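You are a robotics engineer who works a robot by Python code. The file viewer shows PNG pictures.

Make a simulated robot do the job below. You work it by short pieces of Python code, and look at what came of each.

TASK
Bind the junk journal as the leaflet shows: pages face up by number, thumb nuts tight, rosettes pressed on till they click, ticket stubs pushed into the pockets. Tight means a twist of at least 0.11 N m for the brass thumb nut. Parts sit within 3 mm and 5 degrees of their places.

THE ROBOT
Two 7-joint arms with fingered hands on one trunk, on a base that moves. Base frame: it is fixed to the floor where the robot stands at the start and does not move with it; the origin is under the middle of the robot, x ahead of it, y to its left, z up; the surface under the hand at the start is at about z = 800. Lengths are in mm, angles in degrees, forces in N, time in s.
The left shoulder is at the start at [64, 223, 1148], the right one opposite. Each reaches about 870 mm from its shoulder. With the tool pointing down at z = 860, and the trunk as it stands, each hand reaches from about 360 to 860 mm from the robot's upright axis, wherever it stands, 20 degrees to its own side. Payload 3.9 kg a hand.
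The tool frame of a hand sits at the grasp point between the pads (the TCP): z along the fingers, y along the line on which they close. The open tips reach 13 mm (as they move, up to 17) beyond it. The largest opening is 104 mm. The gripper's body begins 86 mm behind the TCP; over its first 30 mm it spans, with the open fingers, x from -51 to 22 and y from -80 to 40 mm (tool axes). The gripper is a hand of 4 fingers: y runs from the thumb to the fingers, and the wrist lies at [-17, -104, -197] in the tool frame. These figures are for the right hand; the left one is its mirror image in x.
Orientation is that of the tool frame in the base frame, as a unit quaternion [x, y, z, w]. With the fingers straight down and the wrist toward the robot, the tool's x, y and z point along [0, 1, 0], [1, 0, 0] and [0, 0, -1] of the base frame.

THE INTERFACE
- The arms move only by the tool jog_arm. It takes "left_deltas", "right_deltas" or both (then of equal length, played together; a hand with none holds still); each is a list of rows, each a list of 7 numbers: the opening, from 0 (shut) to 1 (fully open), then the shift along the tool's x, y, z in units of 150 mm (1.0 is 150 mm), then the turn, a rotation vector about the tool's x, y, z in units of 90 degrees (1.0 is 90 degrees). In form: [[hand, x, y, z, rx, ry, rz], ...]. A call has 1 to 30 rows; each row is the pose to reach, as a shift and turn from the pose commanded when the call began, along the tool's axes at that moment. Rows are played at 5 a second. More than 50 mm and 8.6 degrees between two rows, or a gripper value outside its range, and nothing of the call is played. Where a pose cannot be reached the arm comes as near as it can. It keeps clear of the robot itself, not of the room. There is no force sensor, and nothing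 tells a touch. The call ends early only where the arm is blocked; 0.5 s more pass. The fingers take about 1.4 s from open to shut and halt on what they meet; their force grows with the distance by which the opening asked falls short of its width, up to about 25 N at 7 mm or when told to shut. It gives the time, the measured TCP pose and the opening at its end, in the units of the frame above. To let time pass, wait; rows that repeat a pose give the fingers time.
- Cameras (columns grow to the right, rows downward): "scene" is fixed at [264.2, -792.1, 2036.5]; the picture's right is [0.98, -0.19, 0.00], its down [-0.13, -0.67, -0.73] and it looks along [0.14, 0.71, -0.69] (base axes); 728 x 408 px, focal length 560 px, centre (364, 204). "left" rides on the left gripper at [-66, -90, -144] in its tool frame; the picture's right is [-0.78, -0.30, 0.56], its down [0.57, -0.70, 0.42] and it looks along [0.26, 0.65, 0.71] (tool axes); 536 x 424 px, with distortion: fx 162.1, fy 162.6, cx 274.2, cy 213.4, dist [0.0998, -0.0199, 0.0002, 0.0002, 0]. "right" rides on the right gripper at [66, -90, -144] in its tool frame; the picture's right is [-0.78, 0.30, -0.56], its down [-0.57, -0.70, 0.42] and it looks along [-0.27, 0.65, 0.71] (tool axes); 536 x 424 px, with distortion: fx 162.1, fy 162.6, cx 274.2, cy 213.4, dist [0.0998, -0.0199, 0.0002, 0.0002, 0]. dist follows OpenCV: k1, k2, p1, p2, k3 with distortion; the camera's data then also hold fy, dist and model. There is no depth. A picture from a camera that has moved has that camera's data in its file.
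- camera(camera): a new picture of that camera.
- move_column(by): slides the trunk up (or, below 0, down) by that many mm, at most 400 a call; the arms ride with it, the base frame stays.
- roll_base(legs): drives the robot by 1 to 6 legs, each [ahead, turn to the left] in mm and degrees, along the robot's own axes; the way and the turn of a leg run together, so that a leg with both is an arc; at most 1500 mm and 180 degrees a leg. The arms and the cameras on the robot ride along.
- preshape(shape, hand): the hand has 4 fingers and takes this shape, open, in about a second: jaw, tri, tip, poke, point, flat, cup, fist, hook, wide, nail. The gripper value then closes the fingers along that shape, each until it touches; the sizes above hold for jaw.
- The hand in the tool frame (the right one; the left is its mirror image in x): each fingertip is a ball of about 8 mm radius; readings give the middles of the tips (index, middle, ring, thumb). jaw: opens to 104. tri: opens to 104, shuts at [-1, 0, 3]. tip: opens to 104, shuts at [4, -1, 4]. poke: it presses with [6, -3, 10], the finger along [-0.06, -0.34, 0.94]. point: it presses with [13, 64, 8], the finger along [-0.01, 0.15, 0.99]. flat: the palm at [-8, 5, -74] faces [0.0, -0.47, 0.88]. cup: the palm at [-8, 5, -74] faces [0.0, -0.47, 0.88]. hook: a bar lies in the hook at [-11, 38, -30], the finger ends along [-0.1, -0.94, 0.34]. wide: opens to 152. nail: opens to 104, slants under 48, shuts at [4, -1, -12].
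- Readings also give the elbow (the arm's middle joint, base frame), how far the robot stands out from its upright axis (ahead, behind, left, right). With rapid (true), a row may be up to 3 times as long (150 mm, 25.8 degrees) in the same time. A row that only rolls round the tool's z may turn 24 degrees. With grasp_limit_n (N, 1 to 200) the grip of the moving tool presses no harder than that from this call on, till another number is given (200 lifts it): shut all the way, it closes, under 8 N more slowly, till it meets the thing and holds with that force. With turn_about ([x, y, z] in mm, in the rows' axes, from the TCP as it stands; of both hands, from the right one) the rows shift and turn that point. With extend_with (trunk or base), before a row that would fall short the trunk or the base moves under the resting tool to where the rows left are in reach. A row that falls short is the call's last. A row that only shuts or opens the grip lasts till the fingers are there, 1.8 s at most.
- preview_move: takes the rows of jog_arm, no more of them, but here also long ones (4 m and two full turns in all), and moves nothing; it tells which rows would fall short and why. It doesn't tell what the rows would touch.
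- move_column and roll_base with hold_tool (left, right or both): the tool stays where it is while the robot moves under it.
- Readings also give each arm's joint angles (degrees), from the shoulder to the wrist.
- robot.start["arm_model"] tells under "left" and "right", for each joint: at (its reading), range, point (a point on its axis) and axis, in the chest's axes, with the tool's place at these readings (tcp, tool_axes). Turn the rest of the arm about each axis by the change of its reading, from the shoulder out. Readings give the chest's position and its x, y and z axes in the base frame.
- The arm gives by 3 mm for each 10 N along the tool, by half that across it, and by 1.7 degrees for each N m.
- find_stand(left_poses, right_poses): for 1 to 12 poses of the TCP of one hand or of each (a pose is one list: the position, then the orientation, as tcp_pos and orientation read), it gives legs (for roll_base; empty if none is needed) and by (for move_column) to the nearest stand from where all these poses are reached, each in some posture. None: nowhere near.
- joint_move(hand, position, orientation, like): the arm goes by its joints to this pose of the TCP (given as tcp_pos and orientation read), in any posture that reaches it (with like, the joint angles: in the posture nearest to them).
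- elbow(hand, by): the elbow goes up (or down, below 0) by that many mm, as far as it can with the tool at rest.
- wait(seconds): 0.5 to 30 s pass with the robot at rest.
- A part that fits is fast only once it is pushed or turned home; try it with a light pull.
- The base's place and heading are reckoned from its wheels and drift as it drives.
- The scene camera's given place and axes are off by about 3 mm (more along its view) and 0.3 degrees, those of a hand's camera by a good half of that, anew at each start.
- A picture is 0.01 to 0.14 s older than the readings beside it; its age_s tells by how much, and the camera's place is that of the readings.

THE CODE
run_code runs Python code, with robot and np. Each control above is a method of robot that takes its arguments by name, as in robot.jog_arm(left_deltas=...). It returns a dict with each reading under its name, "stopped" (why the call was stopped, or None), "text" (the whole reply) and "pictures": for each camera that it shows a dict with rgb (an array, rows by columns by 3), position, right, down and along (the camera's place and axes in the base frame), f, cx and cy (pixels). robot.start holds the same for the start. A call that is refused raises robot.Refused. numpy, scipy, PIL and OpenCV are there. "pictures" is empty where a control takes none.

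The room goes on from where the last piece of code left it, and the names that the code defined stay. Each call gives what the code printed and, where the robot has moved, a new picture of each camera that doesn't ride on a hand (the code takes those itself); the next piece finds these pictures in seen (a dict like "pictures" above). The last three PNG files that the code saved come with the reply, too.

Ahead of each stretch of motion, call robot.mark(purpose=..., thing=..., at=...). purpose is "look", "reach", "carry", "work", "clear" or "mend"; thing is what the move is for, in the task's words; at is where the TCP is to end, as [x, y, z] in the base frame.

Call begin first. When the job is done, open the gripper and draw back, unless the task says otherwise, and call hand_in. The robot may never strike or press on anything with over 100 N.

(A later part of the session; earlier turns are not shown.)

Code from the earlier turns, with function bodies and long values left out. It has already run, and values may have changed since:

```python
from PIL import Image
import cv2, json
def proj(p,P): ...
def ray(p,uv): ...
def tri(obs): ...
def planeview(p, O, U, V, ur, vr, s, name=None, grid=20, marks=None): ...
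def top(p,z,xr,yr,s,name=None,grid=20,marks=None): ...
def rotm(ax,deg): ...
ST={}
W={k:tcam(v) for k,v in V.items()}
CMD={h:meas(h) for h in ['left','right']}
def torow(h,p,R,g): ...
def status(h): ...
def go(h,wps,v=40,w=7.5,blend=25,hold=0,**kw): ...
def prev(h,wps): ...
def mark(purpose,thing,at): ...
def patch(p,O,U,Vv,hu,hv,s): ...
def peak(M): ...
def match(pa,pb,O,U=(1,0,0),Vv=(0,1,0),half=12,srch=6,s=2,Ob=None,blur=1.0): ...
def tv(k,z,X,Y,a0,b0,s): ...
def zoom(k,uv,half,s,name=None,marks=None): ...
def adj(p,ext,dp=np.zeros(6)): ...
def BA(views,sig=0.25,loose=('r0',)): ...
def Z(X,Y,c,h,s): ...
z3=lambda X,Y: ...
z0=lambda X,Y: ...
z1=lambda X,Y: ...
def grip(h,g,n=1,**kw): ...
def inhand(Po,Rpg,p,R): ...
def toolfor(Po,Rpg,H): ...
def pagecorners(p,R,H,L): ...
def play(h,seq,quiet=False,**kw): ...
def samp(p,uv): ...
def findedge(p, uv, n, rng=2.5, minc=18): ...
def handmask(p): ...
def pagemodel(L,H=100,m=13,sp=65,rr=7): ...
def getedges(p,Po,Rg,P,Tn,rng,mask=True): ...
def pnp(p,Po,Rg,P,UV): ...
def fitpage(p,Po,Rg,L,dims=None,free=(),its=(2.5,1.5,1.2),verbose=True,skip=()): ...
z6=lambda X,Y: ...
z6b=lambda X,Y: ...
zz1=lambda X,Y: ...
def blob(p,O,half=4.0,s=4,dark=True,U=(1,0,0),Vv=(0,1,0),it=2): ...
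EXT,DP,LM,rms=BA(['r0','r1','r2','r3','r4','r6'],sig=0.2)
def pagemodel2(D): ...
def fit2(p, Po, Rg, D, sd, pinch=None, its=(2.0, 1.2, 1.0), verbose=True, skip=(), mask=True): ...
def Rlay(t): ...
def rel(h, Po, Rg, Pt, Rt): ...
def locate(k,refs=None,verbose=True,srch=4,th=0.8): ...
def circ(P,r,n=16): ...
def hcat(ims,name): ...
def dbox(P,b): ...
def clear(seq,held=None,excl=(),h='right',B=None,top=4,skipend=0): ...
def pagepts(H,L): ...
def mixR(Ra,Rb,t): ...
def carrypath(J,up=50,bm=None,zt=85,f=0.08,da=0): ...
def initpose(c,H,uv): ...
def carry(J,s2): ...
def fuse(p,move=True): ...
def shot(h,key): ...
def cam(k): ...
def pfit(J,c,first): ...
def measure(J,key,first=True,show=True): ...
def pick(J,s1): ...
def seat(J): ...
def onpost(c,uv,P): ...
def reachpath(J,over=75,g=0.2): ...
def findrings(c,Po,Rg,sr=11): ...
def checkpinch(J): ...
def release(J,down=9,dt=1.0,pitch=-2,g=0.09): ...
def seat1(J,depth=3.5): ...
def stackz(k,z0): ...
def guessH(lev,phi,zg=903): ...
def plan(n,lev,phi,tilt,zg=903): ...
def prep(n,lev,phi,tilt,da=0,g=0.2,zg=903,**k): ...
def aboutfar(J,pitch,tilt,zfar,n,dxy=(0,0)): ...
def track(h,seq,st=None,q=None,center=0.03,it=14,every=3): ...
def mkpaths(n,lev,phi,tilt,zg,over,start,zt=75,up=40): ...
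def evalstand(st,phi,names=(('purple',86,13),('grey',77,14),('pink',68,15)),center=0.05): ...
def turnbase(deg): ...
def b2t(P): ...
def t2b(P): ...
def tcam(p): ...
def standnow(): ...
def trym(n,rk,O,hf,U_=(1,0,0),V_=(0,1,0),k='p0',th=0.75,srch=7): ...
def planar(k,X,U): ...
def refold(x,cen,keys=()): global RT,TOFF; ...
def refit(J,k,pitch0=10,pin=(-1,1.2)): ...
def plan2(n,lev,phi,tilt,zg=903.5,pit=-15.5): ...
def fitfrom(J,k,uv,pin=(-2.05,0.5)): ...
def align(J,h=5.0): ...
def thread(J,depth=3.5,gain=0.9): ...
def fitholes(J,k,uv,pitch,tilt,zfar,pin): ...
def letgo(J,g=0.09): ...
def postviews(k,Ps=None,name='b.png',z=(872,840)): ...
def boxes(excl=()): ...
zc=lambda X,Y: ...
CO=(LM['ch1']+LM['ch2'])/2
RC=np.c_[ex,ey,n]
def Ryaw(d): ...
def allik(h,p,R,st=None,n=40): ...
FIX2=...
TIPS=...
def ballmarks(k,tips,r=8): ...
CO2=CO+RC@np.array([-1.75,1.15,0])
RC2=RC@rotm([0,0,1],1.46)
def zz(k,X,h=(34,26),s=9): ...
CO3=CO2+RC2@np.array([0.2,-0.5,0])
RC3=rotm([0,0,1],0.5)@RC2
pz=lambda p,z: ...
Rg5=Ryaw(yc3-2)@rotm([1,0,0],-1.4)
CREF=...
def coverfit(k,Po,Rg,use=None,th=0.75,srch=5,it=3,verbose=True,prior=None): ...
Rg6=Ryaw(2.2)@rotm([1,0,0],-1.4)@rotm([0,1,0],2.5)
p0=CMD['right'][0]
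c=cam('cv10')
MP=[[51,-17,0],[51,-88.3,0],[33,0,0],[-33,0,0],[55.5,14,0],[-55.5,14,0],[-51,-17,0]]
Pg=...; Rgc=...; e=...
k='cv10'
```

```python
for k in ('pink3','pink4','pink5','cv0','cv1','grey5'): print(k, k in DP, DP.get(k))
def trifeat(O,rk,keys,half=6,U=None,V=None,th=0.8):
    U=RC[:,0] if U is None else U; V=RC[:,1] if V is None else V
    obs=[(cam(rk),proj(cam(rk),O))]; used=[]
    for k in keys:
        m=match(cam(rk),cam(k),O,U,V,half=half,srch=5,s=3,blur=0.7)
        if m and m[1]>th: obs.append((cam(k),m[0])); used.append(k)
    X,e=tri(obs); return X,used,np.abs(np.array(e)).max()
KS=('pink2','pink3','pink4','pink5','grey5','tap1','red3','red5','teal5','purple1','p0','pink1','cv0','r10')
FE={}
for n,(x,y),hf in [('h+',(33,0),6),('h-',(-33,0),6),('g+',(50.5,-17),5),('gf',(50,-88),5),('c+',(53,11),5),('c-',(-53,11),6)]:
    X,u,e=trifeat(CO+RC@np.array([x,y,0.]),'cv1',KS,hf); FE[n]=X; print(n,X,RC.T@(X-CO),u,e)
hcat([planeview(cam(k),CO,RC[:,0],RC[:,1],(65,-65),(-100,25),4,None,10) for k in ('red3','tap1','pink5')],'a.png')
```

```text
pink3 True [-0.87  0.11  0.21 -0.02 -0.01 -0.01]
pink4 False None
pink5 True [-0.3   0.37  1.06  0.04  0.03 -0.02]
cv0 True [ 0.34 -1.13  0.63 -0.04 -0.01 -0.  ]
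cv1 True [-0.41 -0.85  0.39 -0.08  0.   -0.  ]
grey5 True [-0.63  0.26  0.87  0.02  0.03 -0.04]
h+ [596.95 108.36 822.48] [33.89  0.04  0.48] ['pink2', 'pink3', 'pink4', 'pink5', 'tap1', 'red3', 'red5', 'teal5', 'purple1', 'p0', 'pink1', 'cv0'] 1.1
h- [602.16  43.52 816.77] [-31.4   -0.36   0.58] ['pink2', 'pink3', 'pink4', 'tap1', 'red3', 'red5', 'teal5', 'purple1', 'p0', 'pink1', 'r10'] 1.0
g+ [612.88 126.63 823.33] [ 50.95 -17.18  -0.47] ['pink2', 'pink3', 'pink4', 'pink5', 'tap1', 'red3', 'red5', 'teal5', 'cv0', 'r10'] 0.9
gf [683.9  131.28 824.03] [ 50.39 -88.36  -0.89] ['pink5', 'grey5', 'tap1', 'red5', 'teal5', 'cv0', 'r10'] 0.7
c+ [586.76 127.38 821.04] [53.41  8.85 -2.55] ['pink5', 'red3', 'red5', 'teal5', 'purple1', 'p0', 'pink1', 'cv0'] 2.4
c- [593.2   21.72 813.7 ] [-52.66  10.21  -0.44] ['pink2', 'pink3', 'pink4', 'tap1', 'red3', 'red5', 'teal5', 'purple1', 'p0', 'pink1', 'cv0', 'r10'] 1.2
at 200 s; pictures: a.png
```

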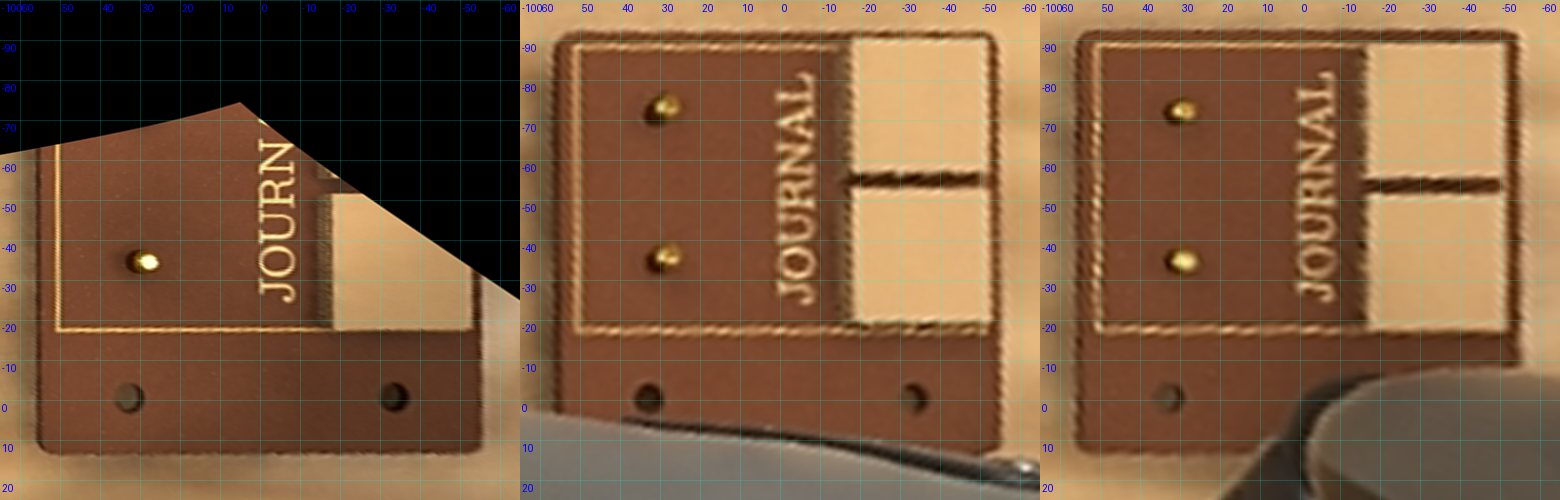

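```python
Rt=rotm([1,0,0],-1.4)@rotm([0,1,0],2.5)
Rg7=Ryaw(-5.3)@Rt
p0=CMD['right'][0]
mark('mend','front cover',[632.8,129.2,820.6])
play('right',[(p0+[3.5,0,0.3],Rg6,0.79),(np.array([634.0,135,820.6]),Ryaw(-1)@Rt,0.79),(np.array([633.4,131,820.6]),Ryaw(-4)@Rt,0.79),(np.array([632.8,129.2,820.6]),Rg7,0.78),(np.array([632.8,129.2,820.6]),Rg7,0.78)])
k='cv11'; TIPS[k]=ST['right_fingertips']; print(TIPS[k])
shot('right',k); c=locate(k,FIX2,th=0.7); print(c['tcp'],[round((c['tcp']+c['R']@np.array(t))[2],1) for t in TIPS[k]])
zoom(k,(275,265),(70,90),6,'a.png',marks=ballmarks(k,TIPS[k]))
top(c,825,(550,720),(30,200),5,'c.png')
```

```text
right tcp [633.26 128.91 820.7 ] meas-cmd [ 0.46 -0.29  0.1 ] rot [ 0.38  0.19 -0.24] gap 120.6 q [  98.   25. -104.   83. -119.   51.  -89.] chest z 1147.2 t 201.0
[[13.3, 66.2, -2.1], [-10.4, 66.9, -0.3], [-35.8, 65.8, -3.9], [-0.3, -68.4, -3.0]]
locate [ 0.   -0.35  1.07 -0.02  0.01 -0.19] {'blk': (1.33, -0.02), 'blk2': (1.14, 0.06), 'rail': (-0.08, -0.17), 'railb': (0.55, -0.96), 'rail2b': (-0.64, 0.49), 'nut2': (0.04, 0.02), 'rack': (1.1, 0.84)}
[632.97 128.54 821.14] [np.float64(825.3), np.float64(822.4), np.float64(824.7), np.float64(822.7)]
at 201 s; pictures: scene, a.png, c.png
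```

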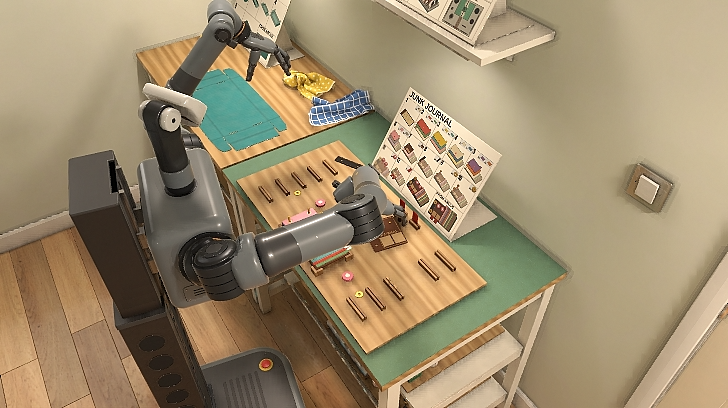

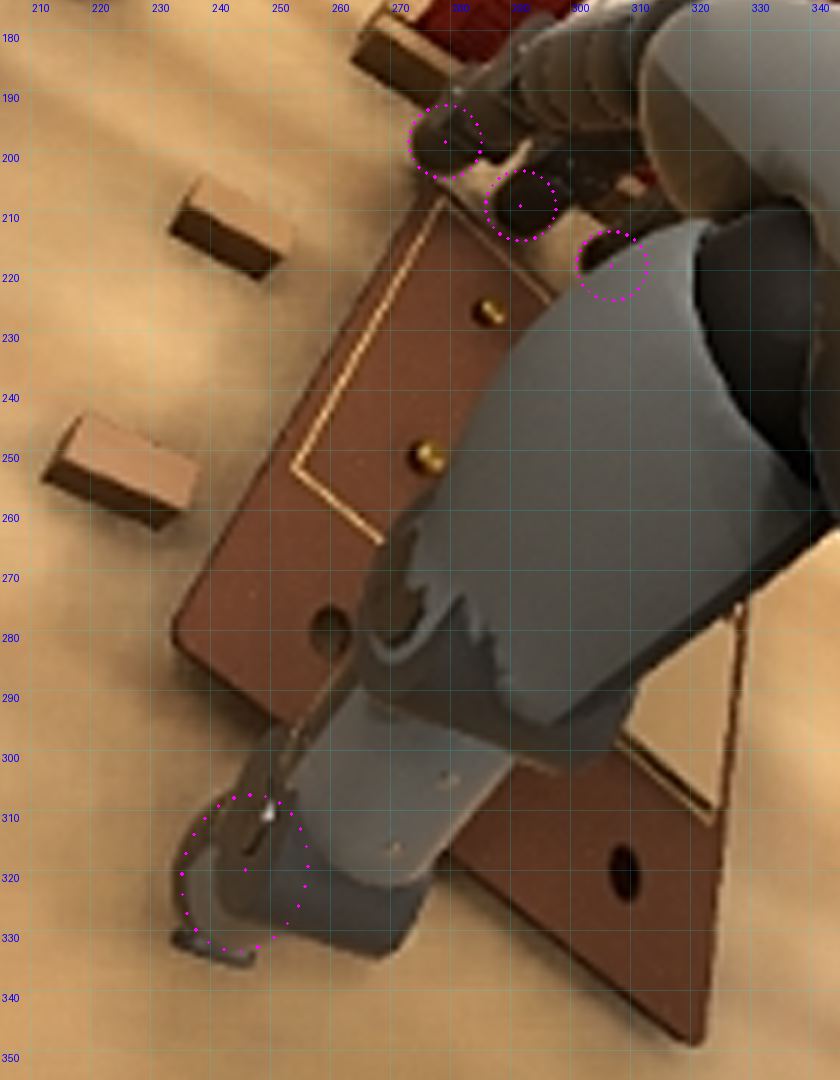

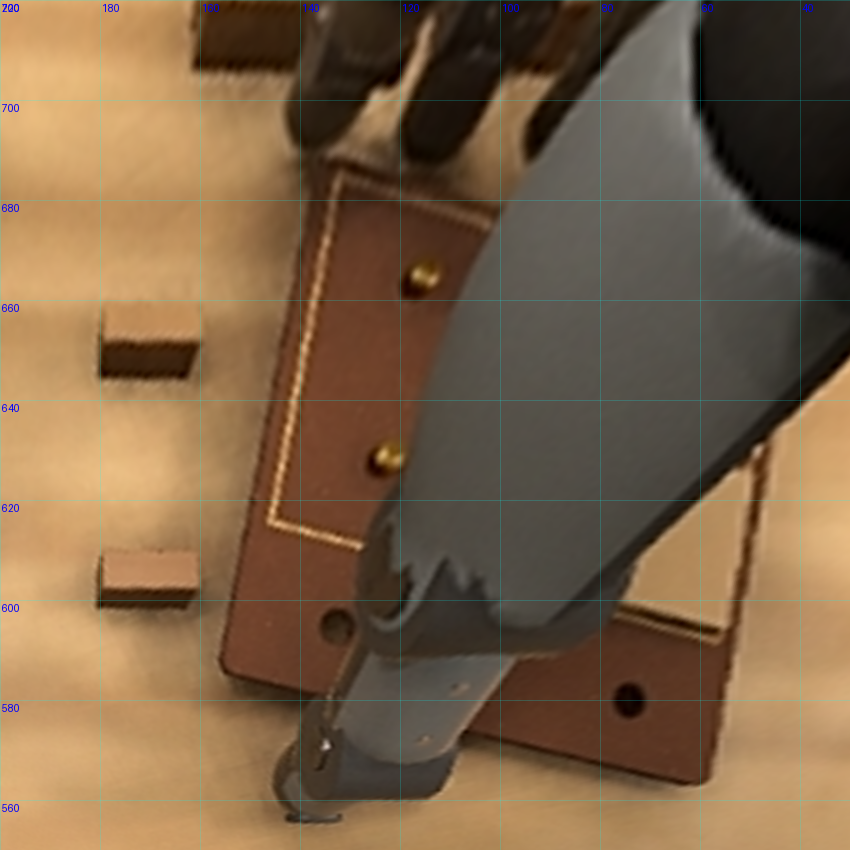

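```python
Rt=rotm([1,0,0],-1.0)@rotm([0,1,0],1.5)
Rg8=Ryaw(-10.8)@Rt
pg=np.array([632.7,122.6,821.7])
mark('mend','front cover',pg)
play('right',[(np.array([633.6,126.5,821.0]),Ryaw(-7.5)@Rt,0.78),(pg+[0.4,0.8,0],Ryaw(-10.2)@Rt,0.78),(pg,Rg8,0.75),(pg,Rg8,0.72),(pg,Rg8,0.69),(pg,Rg8,0.655),(pg,Rg8,0.655)],grasp_limit_n=7)
k='cv12'; TIPS[k]=ST['right_fingertips']; print(TIPS[k])
shot('right',k); c=locate(k,FIX2,th=0.7); print(c['tcp'],[round((c['tcp']+c['R']@np.array(t))[2],1) for t in TIPS[k]])
zoom(k,(275,265),(70,90),6,'a.png',marks=ballmarks(k,TIPS[k]))
top(c,825,(550,720),(30,200),5,'c.png')
```

```text
right tcp [633.16 124.29 822.6 ] meas-cmd [0.46 1.69 0.9 ] rot [-0.17 -0.09 -0.22] gap 104.7 q [  99.   23. -104.   82. -118.   56.  -86.] chest z 1147.3 t 203.6
[[12.2, 59.3, 1.6], [-11.6, 58.9, 2.9], [-34.7, 58.6, 0.1], [0.2, -60.3, 1.8]]
locate [-0.05 -0.64  0.99  0.    0.01 -0.22] {'blk': (1.7, -0.04), 'blk2': (1.35, 0.17), 'rail': (-0.05, -0.44), 'railb': (0.92, -2.4), 'rail2b': (-0.82, 0.03), 'nut2': (0.04, -0.02), 'rack': (1.67, 0.12)}
[632.69 122.32 823.52] [np.float64(823.4), np.float64(821.5), np.float64(823.7), np.float64(820.5)]
at 204 s; pictures: scene, a.png, c.png
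```

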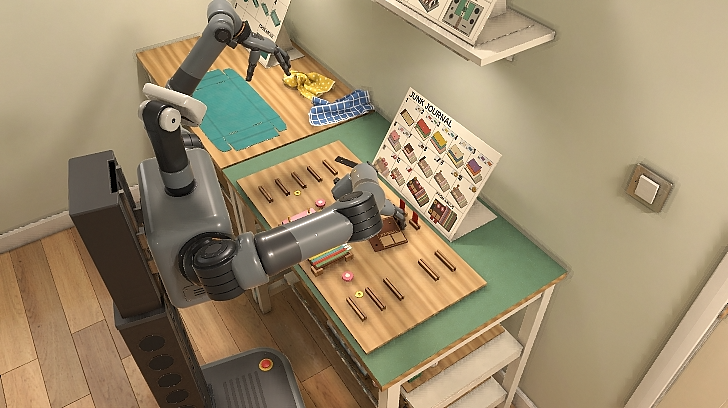

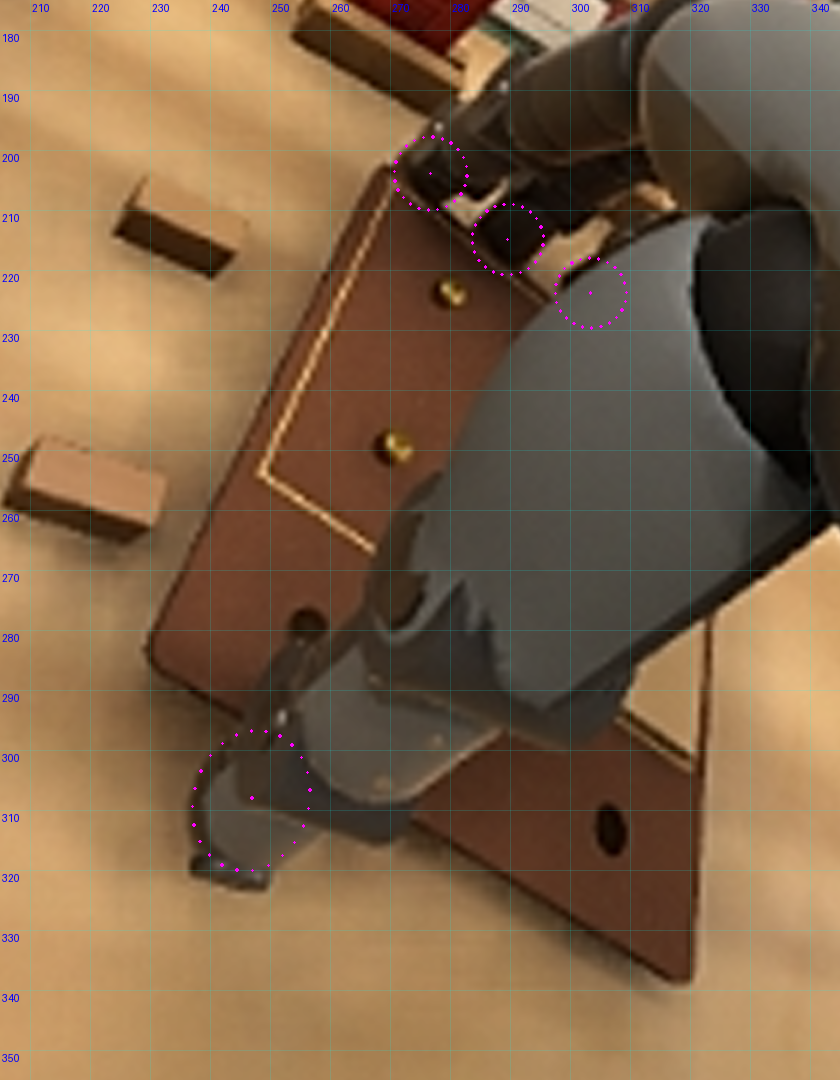

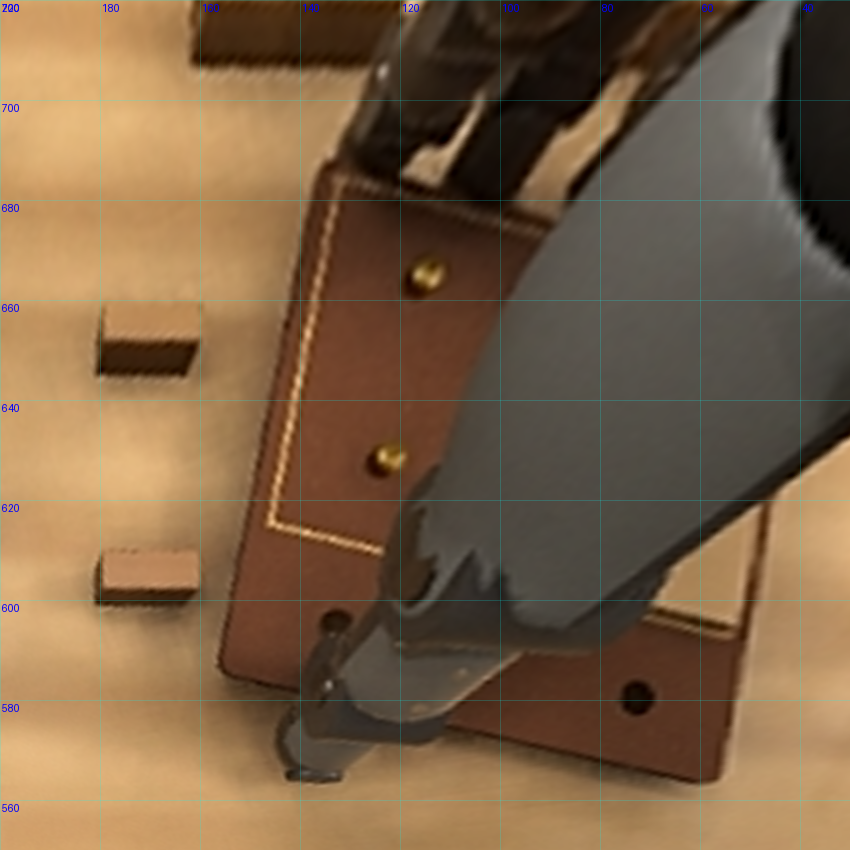

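```python
mark('carry','front cover',[470,232.7,858])
p0=CMD['right'][0]
go('right',[(p0+[0,0,14],Rg8,0.655)],v=4)
k='cv13'; TIPS[k]=ST['right_fingertips']; print(TIPS[k])
shot('right',k)
hcat([zoom(kk,(275,265),(70,90),5,None,marks=ballmarks(kk,TIPS[kk])) for kk in ('cv12',k)],'a.png')
```

```text
right tcp [632.24 123.92 835.9 ] meas-cmd [-0.46  1.32  0.2 ] rot [-0.17 -0.09 -0.31] gap 93.0 q [ 100.   25. -103.   83. -117.   56.  -86.] chest z 1147.2 t 205.1
[[12.3, 56.0, 2.7], [-12.1, 56.6, 3.9], [-34.7, 58.6, 0.1], [-0.3, -57.8, 2.1]]
at 205 s; pictures: scene, a.png
```

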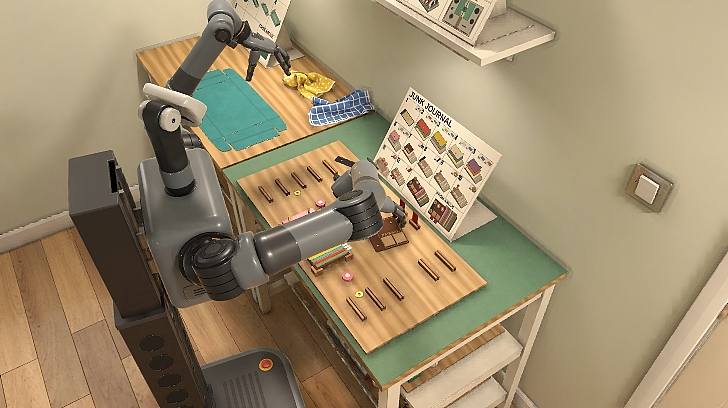

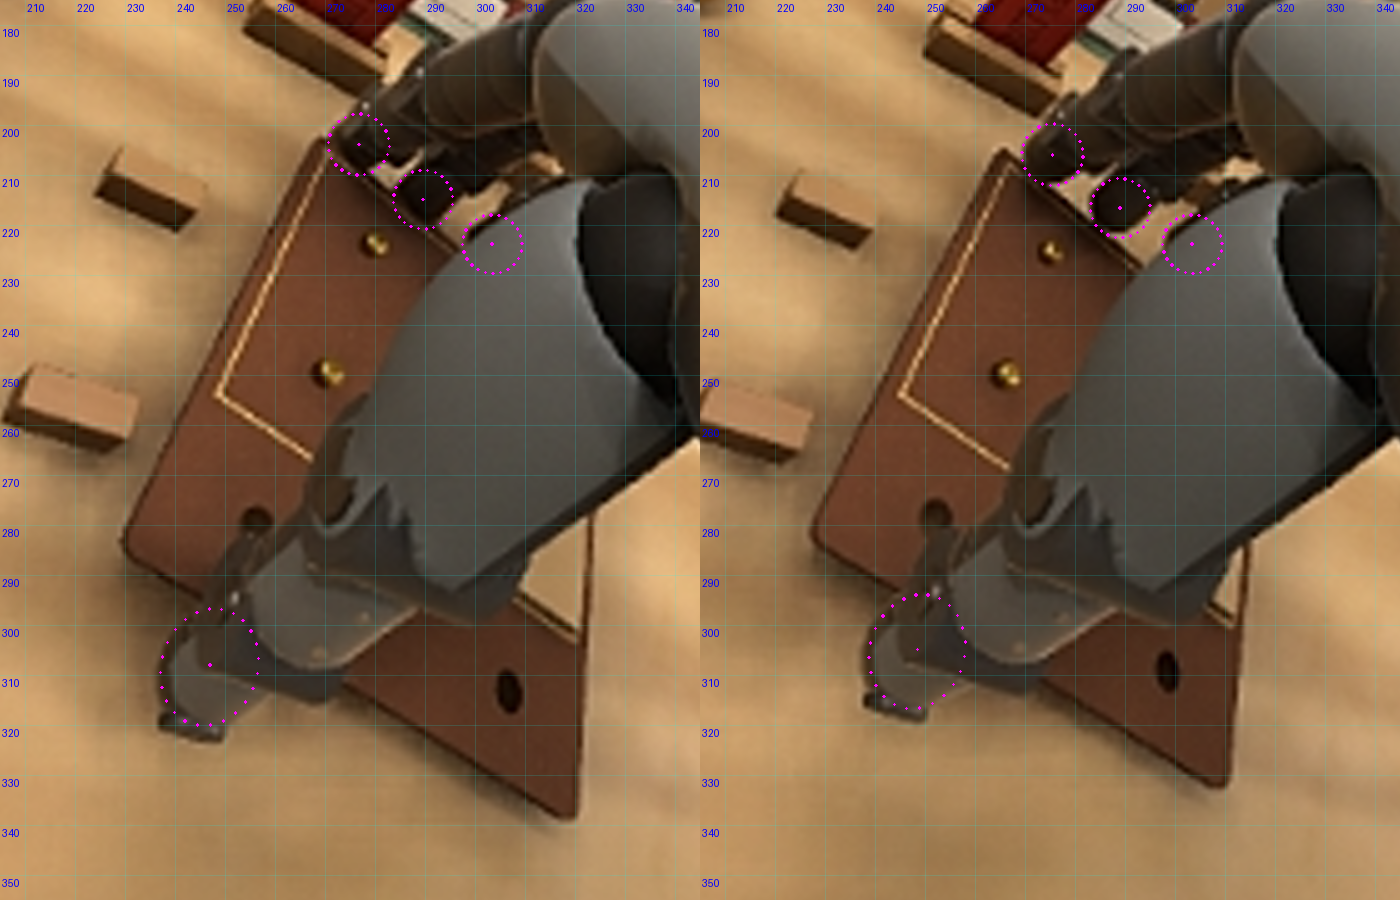

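```python
k='cv13'; c=locate(k,FIX2,th=0.7); print(c['tcp'],[round((c['tcp']+c['R']@np.array(t))[2],1) for t in TIPS[k]])
hcat([top(cam(kk),824,(555,705),(30,170),4.5) for kk in ('cv11','cv12','cv13')],'a.png')
for kk in ('cv11','cv12','cv13'):
    cc=cam(kk); print(kk,cc['tcp'],W[kk]['cmd'][0])
s=shot('scene','s13'); zoom(s,(392,232),(30,26),14,'b.png')
print(ST['text'])
```

```text
locate [-0.16 -1.14  1.01  0.01  0.01 -0.28] {'blk': (1.51, 0.04), 'blk2': (1.2, 0.22), 'rail': (-0.02, -0.21), 'railb': (0.53, -1.95), 'rail2b': (-1.17, -0.04), 'nut2': (-0.06, 0.03), 'rack': (1.26, 0.12)}
[631.84 121.75 836.04] [np.float64(834.6), np.float64(832.8), np.float64(836.1), np.float64(832.9)]
cv11 [632.97 128.54 821.14] [632.8 129.2 820.6]
cv12 [632.69 122.32 823.52] [632.7 122.6 821.7]
cv13 [631.84 121.75 836.04] [632.7 122.6 835.7]
taken
at 205 s; pictures: a.png, b.png
```

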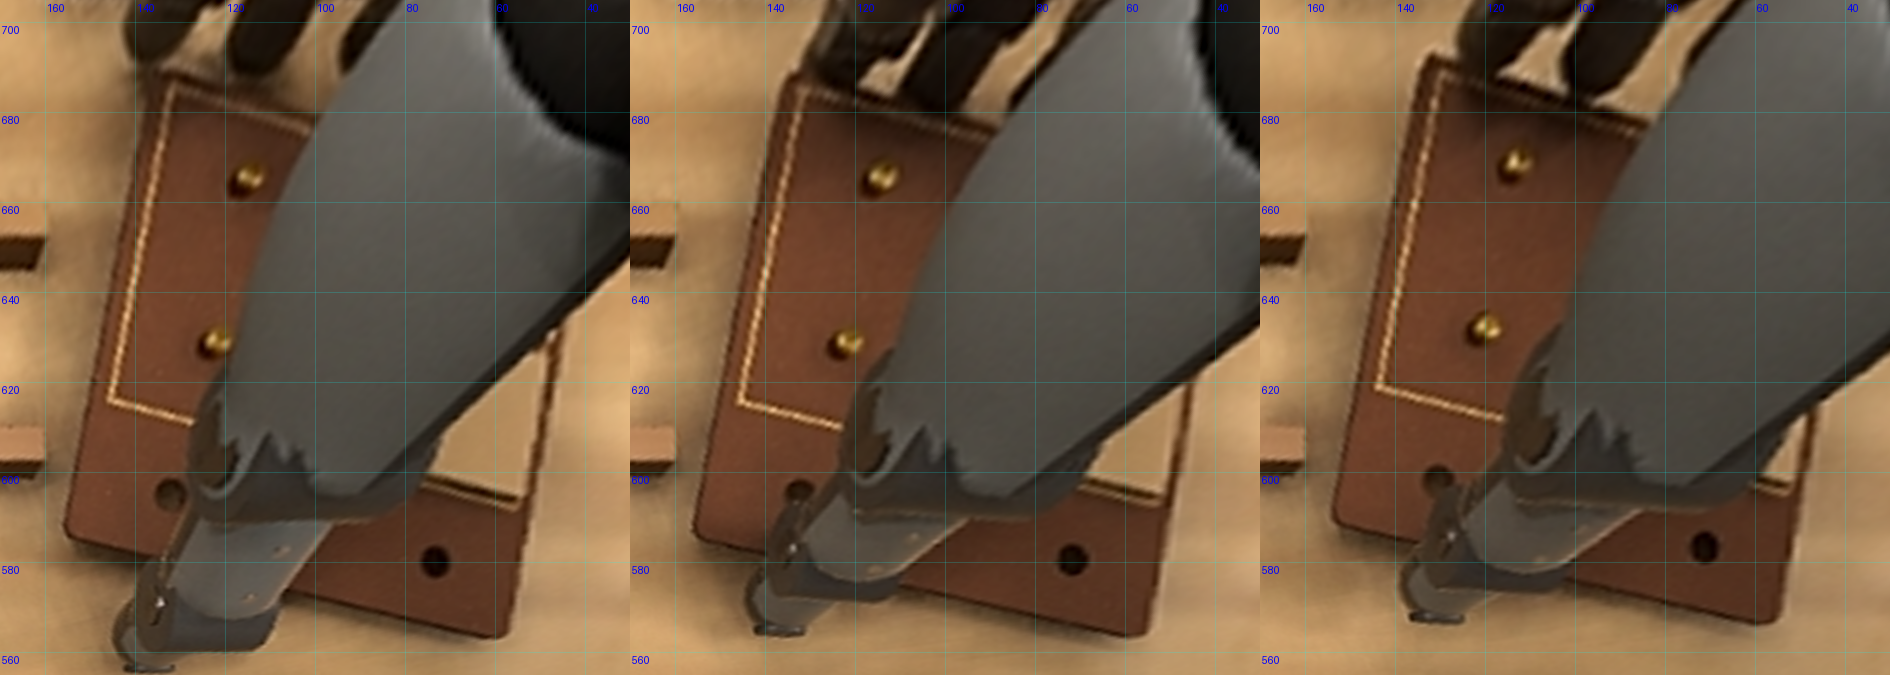

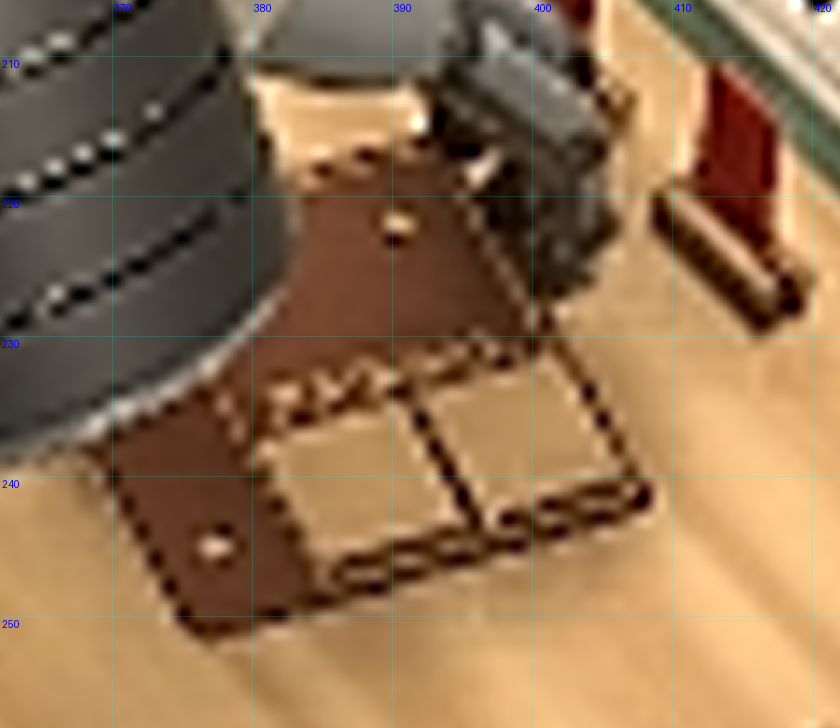

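```python
Rt=rotm([1,0,0],0.0)@rotm([0,1,0],1.0)
Rg9=Ryaw(-10.8)@Rt
pg=np.array([636.0,122.2,817.8])
mark('mend','front cover',pg)
play('right',[(np.array([634.5,122.4,835.7]),Rg8,0.72),(pz(pg,835),Rg9,0.76),(pz(pg,833),Rg9,0.76),(pz(pg,828),Rg9,0.76),(pz(pg,823),Rg9,0.76),(pz(pg,819.5),Rg9,0.76),(pg,Rg9,0.76),(pg,Rg9,0.76)])
k='cv14'; TIPS[k]=ST['right_fingertips']; print(TIPS[k])
shot('right',k); c=locate(k,FIX2,th=0.7); print(c['tcp'],[round((c['tcp']+c['R']@np.array(t))[2],1) for t in TIPS[k]])
zoom(k,(275,265),(70,90),6,'a.png',marks=ballmarks(k,TIPS[k]))
top(c,824,(550,720),(30,200),5,'c.png')
```

```text
right tcp [636.23 121.8  820.1 ] meas-cmd [ 0.23 -0.4   2.3 ] rot [-0.09 -0.5  -0.21] gap 116.8 q [  98.   23. -104.   80. -117.   56.  -87.] chest z 1147.4 t 207.4
[[12.8, 65.6, -1.9], [-11.3, 66.0, 0.4], [-35.5, 64.9, -4.0], [-0.2, -65.7, -1.6]]
locate [-0.78 -0.49  1.29 -0.02  0.02 -0.04] {'blk': (1.3, -0.43), 'blk2': (1.26, 0.02), 'rail': (-0.06, -1.41), 'railb': (0.51, -1.53), 'rail2b': (-0.12, 0.1), 'nut2': (0.1, -0.03), 'rack': (1.7, 0.14)}
[634.78 121.15 820.37] [np.float64(822.9), np.float64(820.3), np.float64(824.3), np.float64(821.5)]
at 207 s; pictures: scene, a.png, c.png
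```

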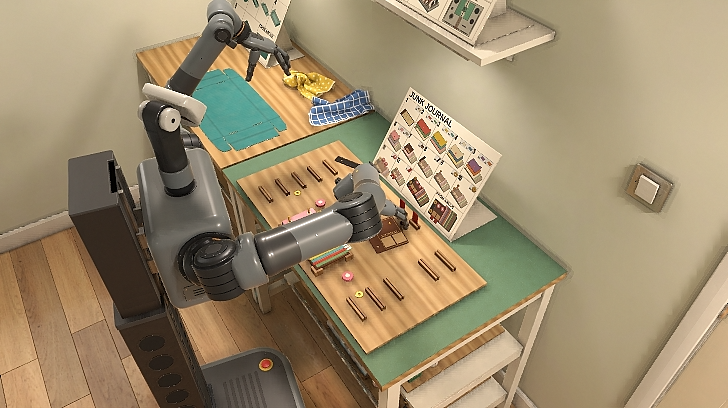

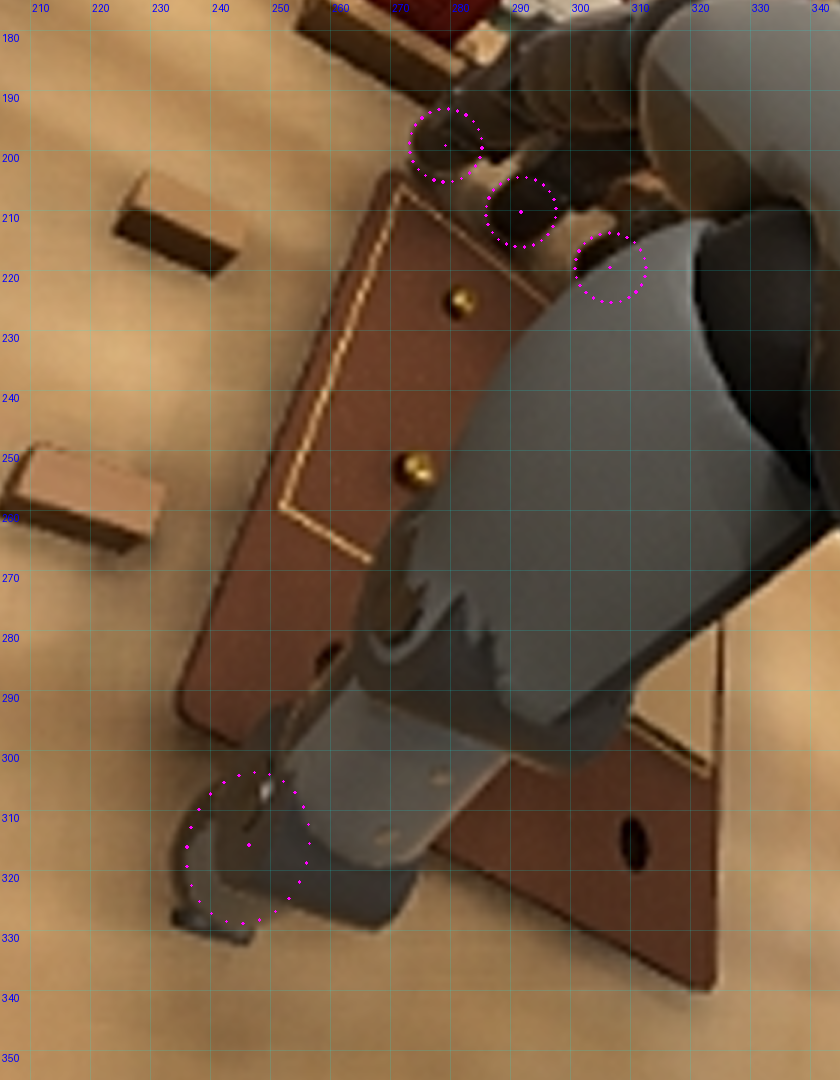

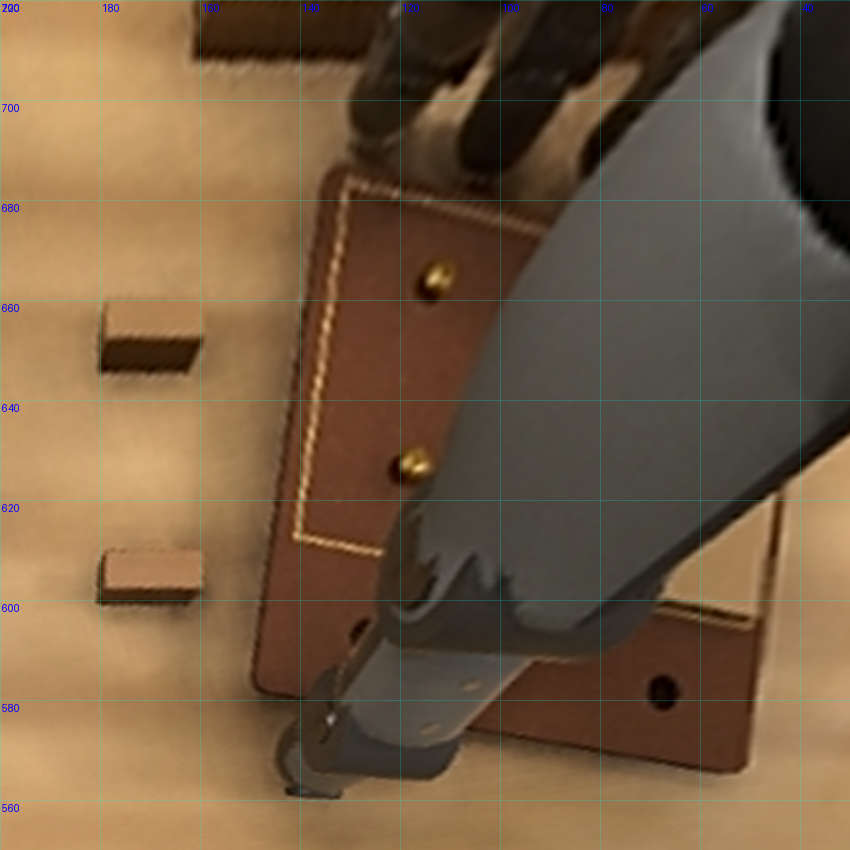

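```python
def toolray(k,uv):
    c=cam(k); o=c['R'].T@(c['position']-c['tcp']); d=c['R'].T@ray(c,np.array(uv,float)); return o,d
def atx(k,uv,x):
    o,d=toolray(k,uv); return o+d*(x-o[0])/d[0]
hcat([zoom(kk,(262,295),(32,38),9,None) for kk in ('cv13','cv12','cv14')],'a.png')
hcat([zoom(kk,(292,200),(32,26),9,None) for kk in ('cv13','cv12','cv14')],'b.png')
for x in (8,10,12): print(x,atx('cv13',(252,294),x),atx('cv13',(271,278),x+2))
for x in (19,21,23): print(x,atx('cv13',(277,198),x),atx('cv13',(288,191),x))
Image.fromarray(W['l0']['rgb'].astype(np.uint8)).resize((1072,848),Image.LANCZOS).save('c.png')
```

```text
8 [  8.   -54.08 -15.32] [ 10.   -46.4  -40.84]
10 [ 10.  -55.3 -19.8] [ 12.   -47.94 -44.55]
12 [ 12.   -56.51 -24.27] [ 14.   -49.48 -48.27]
19 [19.   56.75 -9.31] [ 19.    49.92 -33.98]
21 [ 21.    50.44 -15.12] [ 21.    43.9  -38.71]
23 [ 23.    44.13 -20.93] [ 23.    37.89 -43.45]
at 207 s; pictures: a.png, b.png, c.png
```

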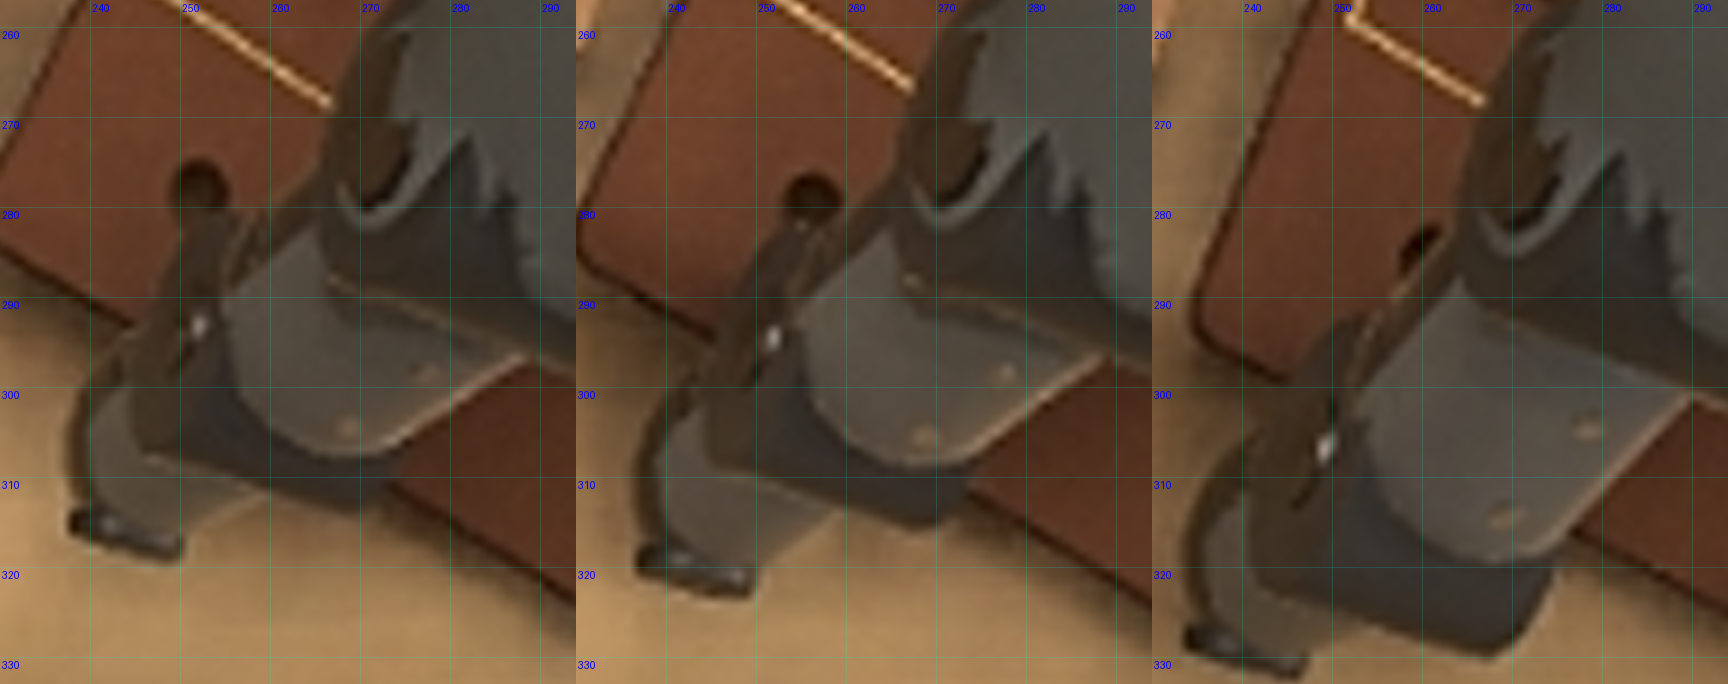

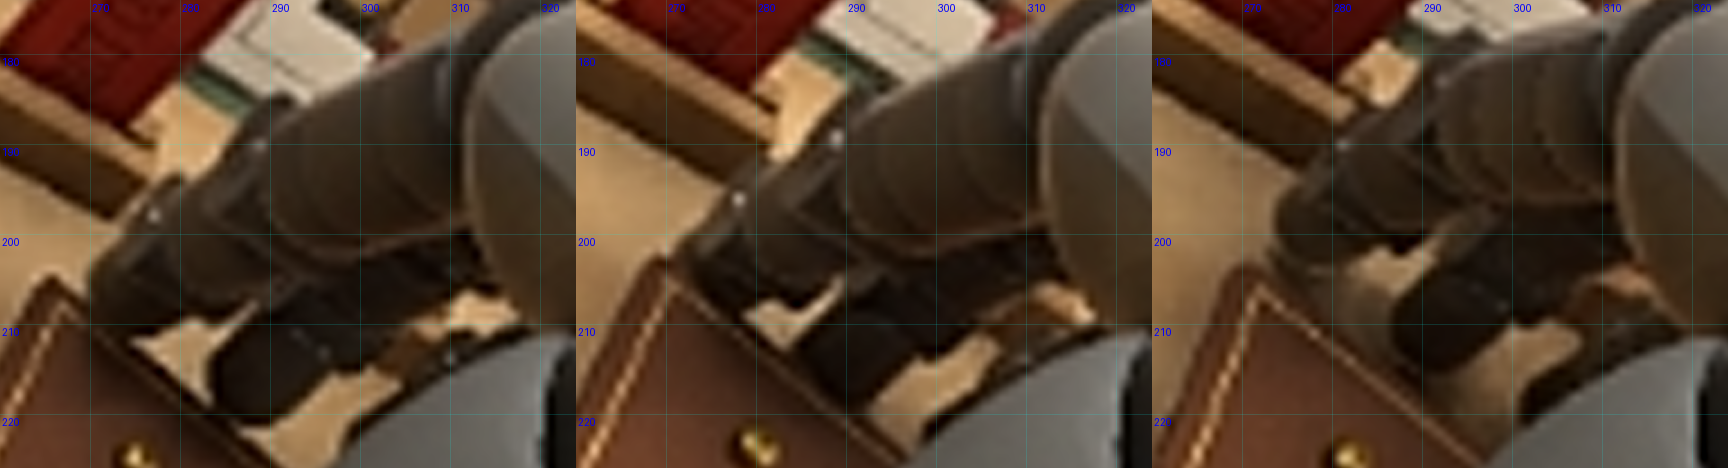

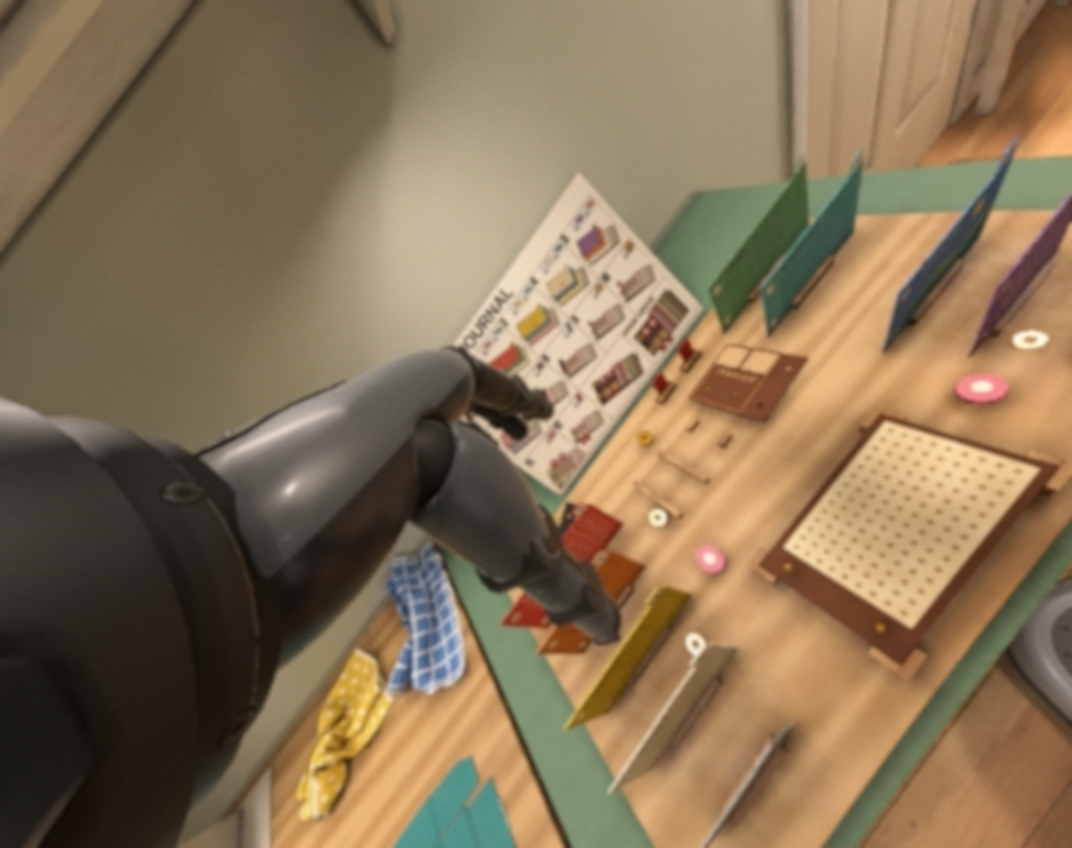

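```python
s14=shot('scene','s14')
def bright(p,uv,r=2):
    g=p['rgb'][...,1].astype(float); u,v=int(round(uv[0])),int(round(uv[1])); w=g[v-r:v+r+1,u-r:u+r+1]; w=np.clip(w-np.median(w)-8,0,None)
    yy,xx=np.mgrid[-r:r+1,-r:r+1]; return np.array([u+(w*xx).sum()/w.sum(),v+(w*yy).sum()/w.sum()])
hcat([zoom(W[k],(392,232),(24,24),11) for k in ('s_cv','s13','s14')],'a.png')
S=W['s_cv']; print(proj(S,LM['stud1']),proj(S,LM['ch2']))
hcat([zoom(kk,(278,225),(14,14),14) for kk in ('cv0b','cv13','cv14')],'b.png')
```

```text
[392.37 224.27] [387.75 249.53]
at 207 s; pictures: a.png, b.png
```

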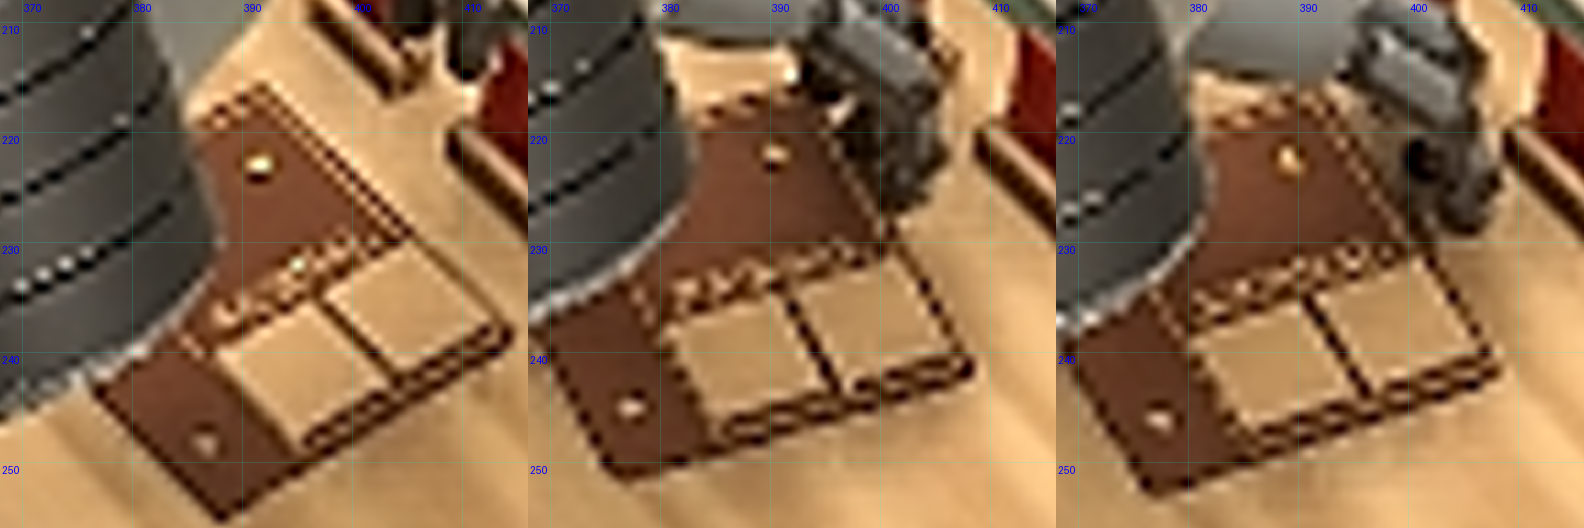

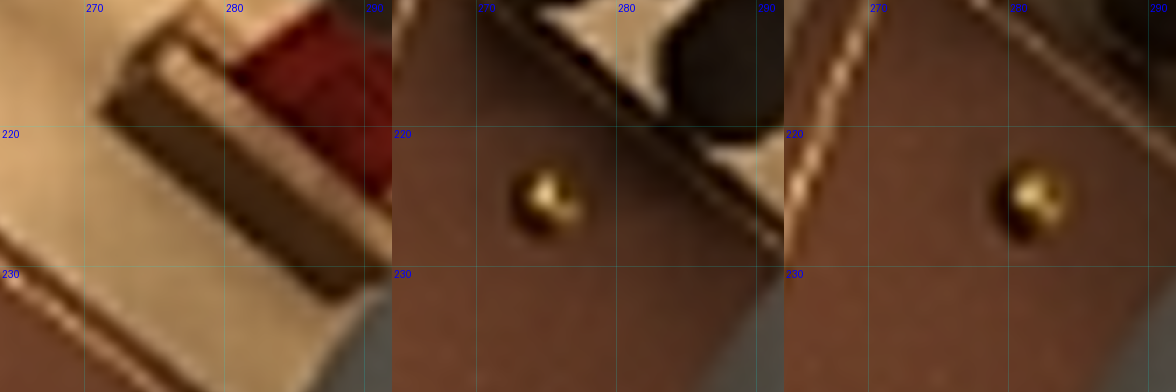

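```python
off=np.array([391.5,223.0])-proj(S,LM['stud1']); print(off, np.array([386.8,248.4])-proj(S,LM['ch2']))
for k,uvs,uvh in (('cv13',(390.3,222.0),(275.2,224.8)),('cv14',(389.0,222.5),(281.7,225.0))):
    print(k,'stud',tri([(S,np.array(uvs)-off),(cam(k),np.array(uvh))]))
for k,uvs,uvh in (('cv13',(377.4,245.0),(298.5,309.3)),('cv14',(377.5,246.1),(310.8,315.8))):
    print(k,'hole',tri([(S,np.array(uvs)-off),(cam(k),np.array(uvh))]))
print(LM['stud1'],LM['ch2'])
```

```text
[-0.87 -1.27] [-0.95 -1.13]
cv13 stud (array([666.91, 115.1 , 827.1 ]), [array([ 0.1, -0.1]), array([-0.,  0.])])
cv14 stud (array([661.75, 115.08, 827.47]), [array([-0.,  0.]), array([ 0., -0.])])
cv13 hole (array([584.5 ,  66.22, 818.04]), [array([-0.2,  0.1]), array([ 0. , -0.1])])
cv14 hole (array([582.32,  62.1 , 818.61]), [array([-0.1,  0.1]), array([ 0., -0.])])
[667.88 110.5  825.79] [601.94  41.82 816.04]
at 207 s; pictures: none, as the robot has not moved
```

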